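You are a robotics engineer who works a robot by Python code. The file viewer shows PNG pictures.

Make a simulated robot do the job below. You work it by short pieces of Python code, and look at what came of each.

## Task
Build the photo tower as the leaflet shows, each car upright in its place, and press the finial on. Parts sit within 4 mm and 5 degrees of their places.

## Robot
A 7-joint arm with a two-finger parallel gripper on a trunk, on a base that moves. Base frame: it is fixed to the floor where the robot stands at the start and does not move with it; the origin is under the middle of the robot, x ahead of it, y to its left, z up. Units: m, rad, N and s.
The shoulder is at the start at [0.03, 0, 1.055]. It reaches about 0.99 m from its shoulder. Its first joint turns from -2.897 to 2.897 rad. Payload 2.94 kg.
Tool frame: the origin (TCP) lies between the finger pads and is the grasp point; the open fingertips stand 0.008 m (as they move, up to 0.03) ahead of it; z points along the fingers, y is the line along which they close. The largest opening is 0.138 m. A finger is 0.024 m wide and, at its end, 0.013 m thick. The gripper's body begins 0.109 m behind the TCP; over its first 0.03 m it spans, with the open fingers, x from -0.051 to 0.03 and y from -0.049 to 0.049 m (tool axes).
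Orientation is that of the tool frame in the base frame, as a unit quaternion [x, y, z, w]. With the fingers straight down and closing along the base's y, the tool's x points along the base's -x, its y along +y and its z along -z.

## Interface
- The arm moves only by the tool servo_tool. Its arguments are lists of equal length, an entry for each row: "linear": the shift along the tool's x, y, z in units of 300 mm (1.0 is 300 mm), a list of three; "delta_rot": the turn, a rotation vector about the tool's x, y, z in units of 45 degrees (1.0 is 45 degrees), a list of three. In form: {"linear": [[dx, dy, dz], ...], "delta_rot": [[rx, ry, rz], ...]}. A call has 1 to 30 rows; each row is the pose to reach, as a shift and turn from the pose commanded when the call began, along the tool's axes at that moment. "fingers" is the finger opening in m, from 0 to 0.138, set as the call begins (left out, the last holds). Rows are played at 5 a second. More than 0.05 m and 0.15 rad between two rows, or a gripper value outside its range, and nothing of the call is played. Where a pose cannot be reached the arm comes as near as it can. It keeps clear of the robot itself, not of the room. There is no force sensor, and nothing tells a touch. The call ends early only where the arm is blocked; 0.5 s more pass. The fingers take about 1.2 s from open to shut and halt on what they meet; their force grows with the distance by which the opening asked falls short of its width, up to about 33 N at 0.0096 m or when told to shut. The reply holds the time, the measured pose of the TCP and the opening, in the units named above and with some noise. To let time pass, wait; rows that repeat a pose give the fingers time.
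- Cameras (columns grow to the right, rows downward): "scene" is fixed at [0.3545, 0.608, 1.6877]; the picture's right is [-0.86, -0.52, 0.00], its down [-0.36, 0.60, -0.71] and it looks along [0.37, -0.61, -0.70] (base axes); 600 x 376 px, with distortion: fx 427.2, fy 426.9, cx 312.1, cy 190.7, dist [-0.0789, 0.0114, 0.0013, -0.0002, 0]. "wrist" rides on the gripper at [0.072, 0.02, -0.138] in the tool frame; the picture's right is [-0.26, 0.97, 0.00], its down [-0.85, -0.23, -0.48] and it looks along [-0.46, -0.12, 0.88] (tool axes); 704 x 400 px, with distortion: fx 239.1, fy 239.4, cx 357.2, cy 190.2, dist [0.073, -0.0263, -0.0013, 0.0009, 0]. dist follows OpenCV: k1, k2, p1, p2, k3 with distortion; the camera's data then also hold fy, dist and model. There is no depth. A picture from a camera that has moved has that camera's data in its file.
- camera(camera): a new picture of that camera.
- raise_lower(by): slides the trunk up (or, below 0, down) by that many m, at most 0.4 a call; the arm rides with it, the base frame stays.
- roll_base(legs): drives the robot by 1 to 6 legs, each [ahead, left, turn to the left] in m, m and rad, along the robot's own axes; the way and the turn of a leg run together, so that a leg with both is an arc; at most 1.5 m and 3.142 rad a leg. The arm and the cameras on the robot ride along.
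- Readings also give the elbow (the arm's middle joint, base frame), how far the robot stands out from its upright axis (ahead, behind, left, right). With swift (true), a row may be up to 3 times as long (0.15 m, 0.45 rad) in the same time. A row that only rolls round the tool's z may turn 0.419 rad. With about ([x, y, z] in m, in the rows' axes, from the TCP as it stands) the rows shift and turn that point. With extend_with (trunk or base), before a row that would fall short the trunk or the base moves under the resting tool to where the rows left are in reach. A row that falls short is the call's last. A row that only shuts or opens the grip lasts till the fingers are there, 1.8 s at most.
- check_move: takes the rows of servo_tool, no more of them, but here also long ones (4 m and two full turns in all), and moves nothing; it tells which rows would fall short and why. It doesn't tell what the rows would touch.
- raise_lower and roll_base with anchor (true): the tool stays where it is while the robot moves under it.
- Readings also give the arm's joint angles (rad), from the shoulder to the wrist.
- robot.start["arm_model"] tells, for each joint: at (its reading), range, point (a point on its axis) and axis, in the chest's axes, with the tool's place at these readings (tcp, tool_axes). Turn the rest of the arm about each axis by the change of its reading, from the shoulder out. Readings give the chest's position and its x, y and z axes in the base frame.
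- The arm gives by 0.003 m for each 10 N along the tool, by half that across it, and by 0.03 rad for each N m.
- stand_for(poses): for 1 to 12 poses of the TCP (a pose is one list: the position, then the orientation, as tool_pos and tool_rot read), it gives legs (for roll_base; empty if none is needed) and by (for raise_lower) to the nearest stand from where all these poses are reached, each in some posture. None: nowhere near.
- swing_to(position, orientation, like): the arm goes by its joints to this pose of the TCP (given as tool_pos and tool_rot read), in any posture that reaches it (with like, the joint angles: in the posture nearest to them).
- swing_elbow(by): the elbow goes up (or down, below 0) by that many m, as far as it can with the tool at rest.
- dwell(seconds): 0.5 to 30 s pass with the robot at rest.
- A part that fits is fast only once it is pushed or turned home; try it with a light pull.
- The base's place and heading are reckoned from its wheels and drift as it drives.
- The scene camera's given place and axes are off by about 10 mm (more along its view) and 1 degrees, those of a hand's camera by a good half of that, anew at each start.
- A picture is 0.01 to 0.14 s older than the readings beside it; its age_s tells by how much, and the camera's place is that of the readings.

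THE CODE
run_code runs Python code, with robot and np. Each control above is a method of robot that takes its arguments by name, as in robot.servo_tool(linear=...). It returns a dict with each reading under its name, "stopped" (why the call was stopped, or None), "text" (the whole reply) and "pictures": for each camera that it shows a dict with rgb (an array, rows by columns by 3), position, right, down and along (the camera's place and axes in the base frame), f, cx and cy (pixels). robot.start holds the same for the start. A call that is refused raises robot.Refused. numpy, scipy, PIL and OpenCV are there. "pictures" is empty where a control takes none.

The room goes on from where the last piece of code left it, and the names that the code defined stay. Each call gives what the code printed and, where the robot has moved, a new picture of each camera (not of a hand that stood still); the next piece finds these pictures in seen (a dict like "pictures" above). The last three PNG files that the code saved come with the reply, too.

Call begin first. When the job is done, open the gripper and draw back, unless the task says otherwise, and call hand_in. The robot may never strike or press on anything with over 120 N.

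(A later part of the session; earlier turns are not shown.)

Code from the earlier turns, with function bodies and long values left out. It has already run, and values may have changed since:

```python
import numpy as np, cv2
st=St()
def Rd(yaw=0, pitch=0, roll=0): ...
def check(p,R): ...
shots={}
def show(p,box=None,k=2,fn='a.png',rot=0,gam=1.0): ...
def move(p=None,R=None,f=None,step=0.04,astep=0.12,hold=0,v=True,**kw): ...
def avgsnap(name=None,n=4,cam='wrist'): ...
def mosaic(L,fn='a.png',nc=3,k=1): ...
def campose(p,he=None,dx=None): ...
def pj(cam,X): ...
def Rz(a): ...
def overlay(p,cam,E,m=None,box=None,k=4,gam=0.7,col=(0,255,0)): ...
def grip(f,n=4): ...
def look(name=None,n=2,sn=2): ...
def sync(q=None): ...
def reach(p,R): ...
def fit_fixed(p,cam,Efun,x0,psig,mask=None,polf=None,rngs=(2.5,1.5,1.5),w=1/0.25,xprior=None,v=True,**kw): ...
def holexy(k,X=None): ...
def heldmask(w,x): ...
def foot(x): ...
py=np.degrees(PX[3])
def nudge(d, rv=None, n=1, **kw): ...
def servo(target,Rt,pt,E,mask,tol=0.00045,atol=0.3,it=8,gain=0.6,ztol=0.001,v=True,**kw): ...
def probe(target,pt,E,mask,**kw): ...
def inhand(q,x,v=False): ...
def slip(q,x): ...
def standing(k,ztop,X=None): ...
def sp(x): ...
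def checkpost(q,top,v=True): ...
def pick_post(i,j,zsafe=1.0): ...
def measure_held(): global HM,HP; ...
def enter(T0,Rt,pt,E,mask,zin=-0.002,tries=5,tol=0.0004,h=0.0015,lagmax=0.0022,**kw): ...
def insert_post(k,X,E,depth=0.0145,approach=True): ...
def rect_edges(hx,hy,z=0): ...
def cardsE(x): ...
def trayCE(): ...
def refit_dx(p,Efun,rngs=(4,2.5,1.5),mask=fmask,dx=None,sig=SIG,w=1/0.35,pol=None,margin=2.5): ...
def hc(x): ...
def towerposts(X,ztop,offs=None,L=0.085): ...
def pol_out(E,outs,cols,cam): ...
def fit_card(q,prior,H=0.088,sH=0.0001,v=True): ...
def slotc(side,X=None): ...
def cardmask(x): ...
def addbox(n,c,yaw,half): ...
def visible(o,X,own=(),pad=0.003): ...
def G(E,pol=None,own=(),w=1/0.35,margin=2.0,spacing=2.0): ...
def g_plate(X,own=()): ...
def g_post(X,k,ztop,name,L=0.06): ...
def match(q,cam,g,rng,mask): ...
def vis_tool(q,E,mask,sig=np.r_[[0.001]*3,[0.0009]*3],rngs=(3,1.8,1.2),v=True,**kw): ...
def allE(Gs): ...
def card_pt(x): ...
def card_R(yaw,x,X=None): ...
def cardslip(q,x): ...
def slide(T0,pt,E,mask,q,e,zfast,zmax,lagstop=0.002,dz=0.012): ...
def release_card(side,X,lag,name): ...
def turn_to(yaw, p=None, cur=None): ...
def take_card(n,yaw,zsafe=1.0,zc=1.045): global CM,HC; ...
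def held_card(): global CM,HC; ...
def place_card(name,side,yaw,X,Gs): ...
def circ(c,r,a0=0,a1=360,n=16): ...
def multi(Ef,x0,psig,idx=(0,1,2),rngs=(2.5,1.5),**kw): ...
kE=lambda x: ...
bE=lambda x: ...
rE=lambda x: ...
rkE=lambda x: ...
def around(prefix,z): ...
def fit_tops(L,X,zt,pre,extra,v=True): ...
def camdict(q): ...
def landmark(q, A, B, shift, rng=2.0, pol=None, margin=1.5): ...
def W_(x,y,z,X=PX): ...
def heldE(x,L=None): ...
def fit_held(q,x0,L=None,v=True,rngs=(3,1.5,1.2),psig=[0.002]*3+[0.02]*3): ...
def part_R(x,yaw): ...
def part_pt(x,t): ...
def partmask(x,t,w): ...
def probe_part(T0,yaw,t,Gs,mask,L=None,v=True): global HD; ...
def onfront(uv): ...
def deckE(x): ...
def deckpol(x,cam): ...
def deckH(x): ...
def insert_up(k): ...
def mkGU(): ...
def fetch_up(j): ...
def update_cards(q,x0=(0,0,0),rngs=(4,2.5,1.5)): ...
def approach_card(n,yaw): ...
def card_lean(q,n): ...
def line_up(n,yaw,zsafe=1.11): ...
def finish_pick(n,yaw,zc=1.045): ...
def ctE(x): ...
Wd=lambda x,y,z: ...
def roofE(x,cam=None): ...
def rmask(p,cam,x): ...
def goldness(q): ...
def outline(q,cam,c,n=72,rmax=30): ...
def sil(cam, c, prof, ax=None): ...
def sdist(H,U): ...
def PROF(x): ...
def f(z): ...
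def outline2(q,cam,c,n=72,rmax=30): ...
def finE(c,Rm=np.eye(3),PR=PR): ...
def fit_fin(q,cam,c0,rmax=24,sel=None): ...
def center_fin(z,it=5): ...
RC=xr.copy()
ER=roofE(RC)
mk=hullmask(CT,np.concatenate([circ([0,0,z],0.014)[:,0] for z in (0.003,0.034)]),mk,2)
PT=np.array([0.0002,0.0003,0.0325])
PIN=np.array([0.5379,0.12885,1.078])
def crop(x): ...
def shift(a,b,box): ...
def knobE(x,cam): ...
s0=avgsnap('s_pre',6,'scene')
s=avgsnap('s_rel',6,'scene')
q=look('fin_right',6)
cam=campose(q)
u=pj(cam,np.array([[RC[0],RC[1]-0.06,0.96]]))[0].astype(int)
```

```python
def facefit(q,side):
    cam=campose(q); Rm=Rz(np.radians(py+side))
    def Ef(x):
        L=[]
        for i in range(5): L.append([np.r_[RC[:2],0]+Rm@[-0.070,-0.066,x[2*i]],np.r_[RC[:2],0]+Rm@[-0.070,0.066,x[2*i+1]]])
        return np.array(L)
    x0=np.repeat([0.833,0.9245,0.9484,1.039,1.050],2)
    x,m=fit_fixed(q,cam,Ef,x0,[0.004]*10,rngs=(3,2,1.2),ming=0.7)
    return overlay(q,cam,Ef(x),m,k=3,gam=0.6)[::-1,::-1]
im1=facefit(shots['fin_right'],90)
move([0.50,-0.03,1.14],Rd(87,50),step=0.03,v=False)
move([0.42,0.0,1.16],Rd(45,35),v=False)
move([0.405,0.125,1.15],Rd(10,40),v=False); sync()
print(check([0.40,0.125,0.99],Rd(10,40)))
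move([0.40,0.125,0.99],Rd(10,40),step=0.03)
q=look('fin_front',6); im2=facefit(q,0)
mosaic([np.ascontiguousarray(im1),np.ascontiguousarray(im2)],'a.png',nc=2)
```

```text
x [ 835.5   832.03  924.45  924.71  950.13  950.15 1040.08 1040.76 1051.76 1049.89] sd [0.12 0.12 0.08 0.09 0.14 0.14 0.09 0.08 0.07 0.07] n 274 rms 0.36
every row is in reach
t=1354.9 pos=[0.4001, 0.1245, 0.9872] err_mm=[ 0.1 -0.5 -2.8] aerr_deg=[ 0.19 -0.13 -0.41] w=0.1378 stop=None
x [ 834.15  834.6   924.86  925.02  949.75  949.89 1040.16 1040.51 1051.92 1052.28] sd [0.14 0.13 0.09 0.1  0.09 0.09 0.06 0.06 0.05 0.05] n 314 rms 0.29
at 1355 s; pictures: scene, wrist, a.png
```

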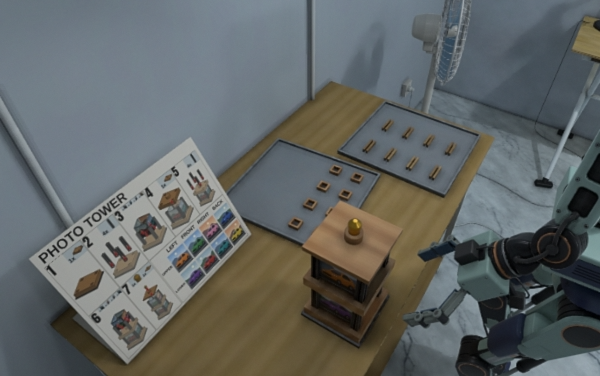

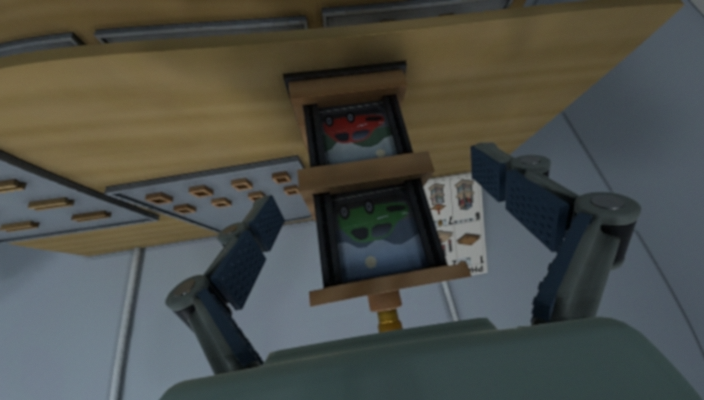

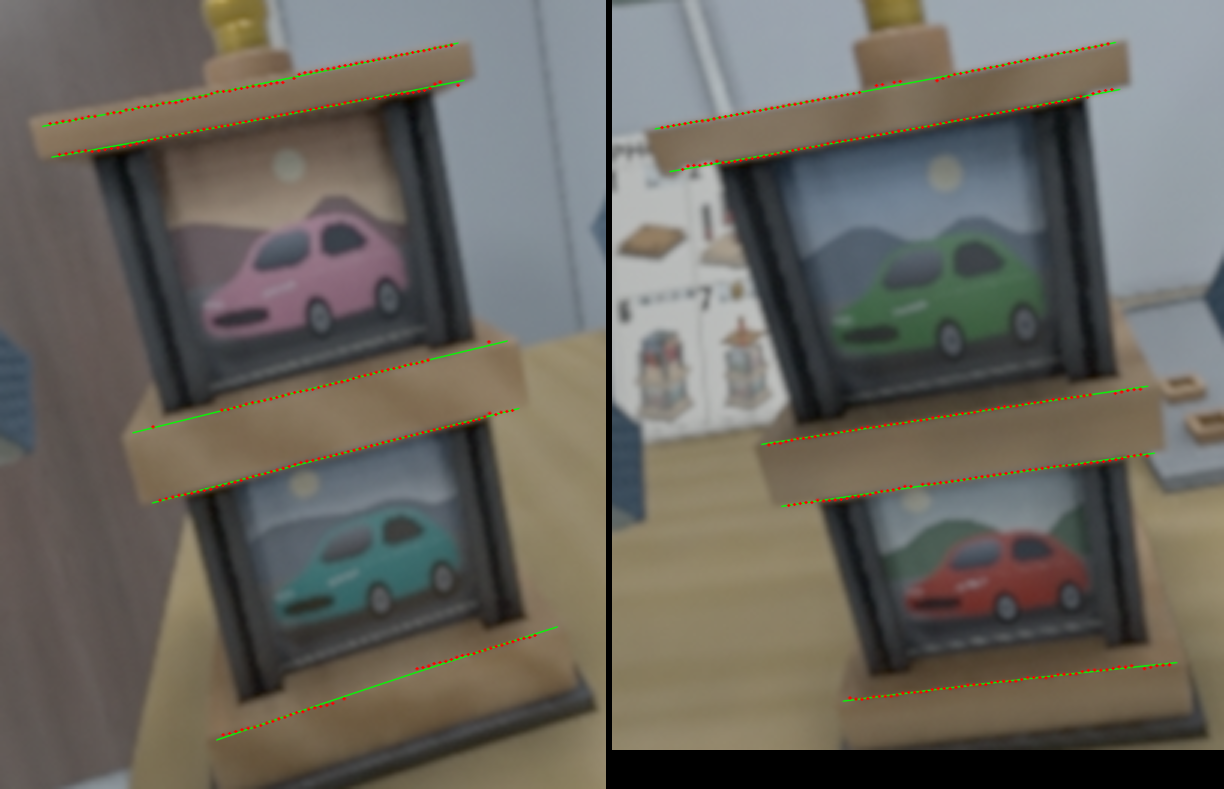

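```python
move([0.40,0.125,1.14],Rd(10,40),v=False)
move([0.44,0.08,1.18],Rd(0,20),v=False)
move([0.54,-0.02,1.18],Rd(0),v=False); sync()
turn_to(170,[0.62,-0.04,1.17]); sync()
tg=[0.675,0.06,1.13]; print(reach(tg,Rd(170)),check(tg,Rd(170)))
move(tg,Rd(170),step=0.03)
q=look('fin_back',6); cam=campose(q)
u=pj(cam,np.array([[RC[0]+0.05,RC[1],0.96]]))[0].astype(int); print(u)
show(q,box=(u[0]-110,max(0,u[1]-90),u[0]+110,u[1]+130),k=5,fn='a.png',gam=0.6,rot=180)
s=avgsnap('s_fin',8,'scene'); show(s,box=(290,195,410,355),k=6,fn='b.png',gam=0.55)
```

```text
0.6552028927949122 every row is in reach
t=1368.0 pos=[0.6756, 0.0594, 1.1293] err_mm=[ 0.6 -0.6 -0.7] aerr_deg=[-0.09  0.24  0.02] w=0.1378 stop=None
[345 198]
at 1368 s; pictures: scene, wrist, a.png, b.png
```

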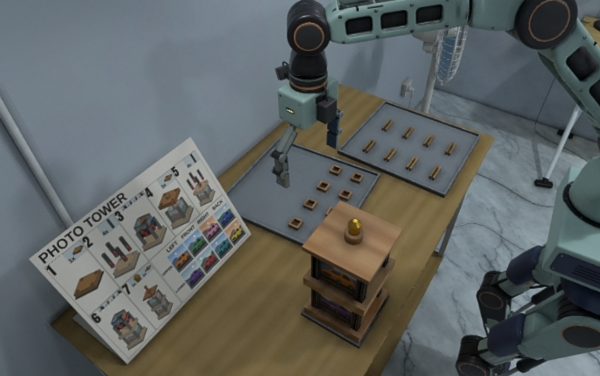

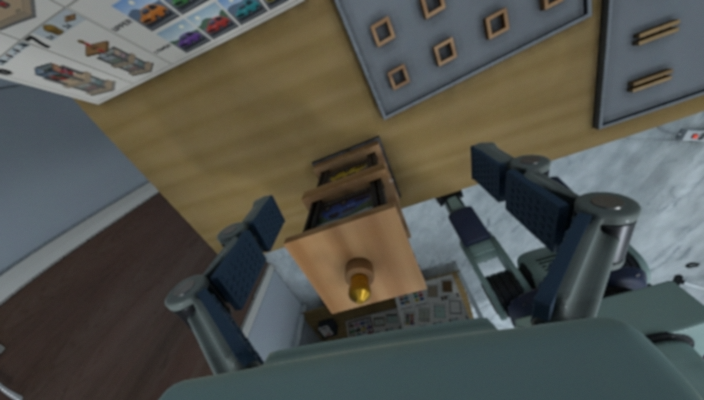

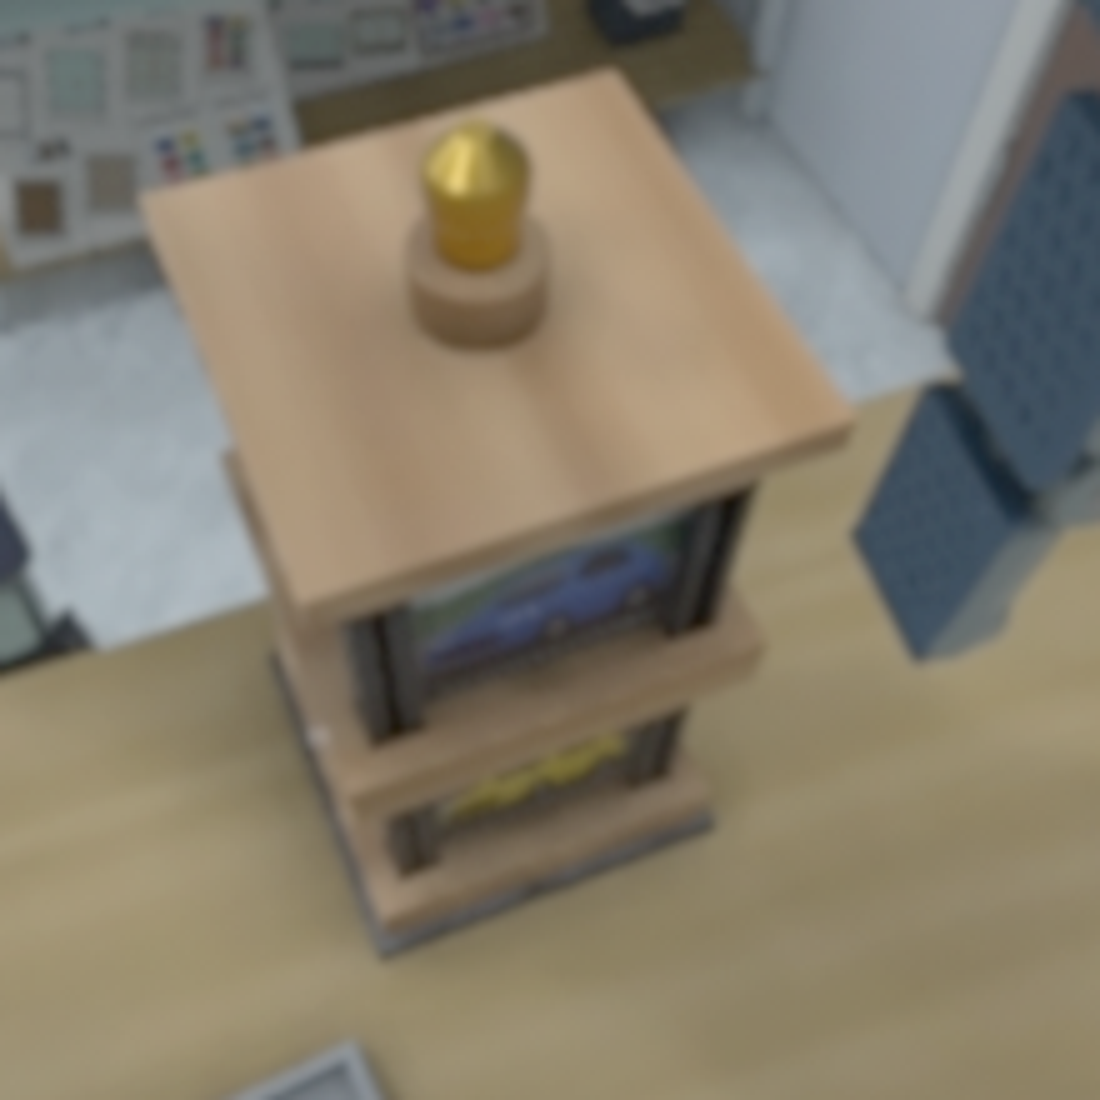

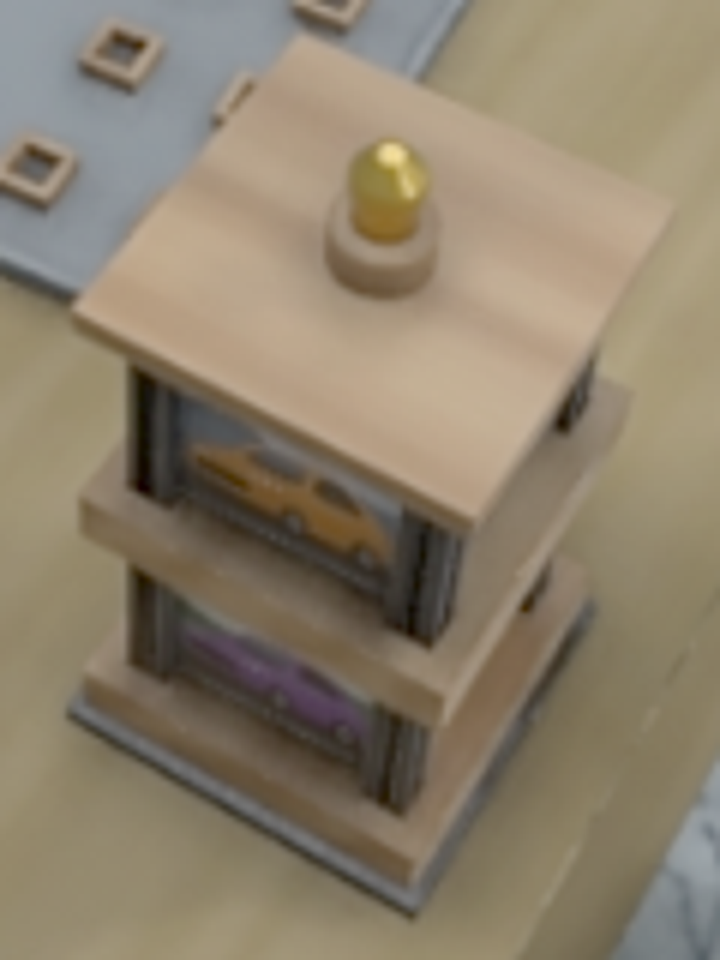

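```python
move([0.62,-0.06,1.18],Rd(170),v=False)
turn_to(0,[0.46,-0.22,1.20])
robot.dwell(seconds=3)
s2=avgsnap('s_end',6,'scene')
print(np.round(shift(shots['s_fin'],s2,(300,235,335,265))[:2],2),np.round(shift(shots['s_fin'],s2,(344,215,366,245))[:2],2), st.last['tool_pos'],st.last['gripper_width'])
mosaic([robot.start['pictures']['scene']['rgb'],s2['rgb']],'a.png',nc=2)
```

```text
[ 0.04 -0.  ] [0.01 0.01] [0.4605, -0.221, 1.2002] 0.1378
at 1379 s; pictures: scene, wrist, a.png
```

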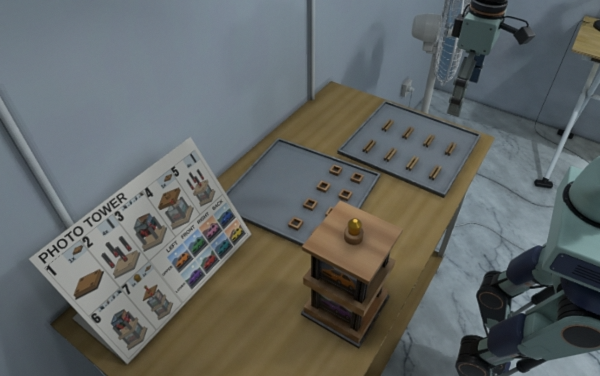

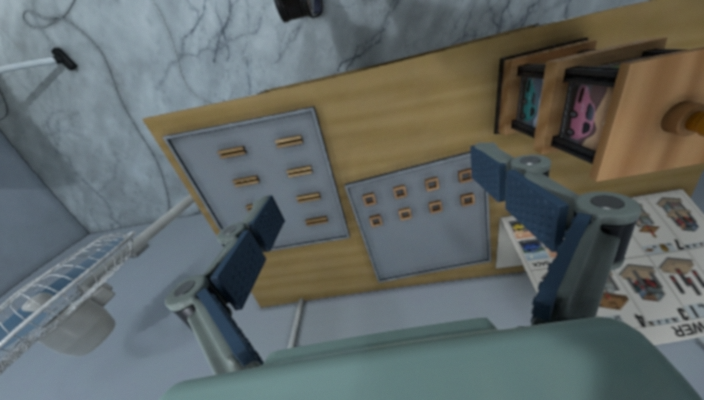

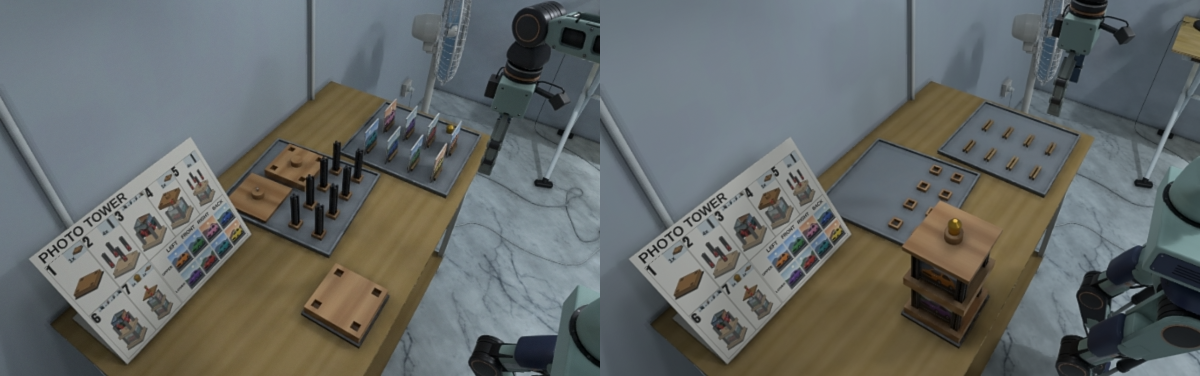

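Request:
hand_in()

```text
Handed in.
```

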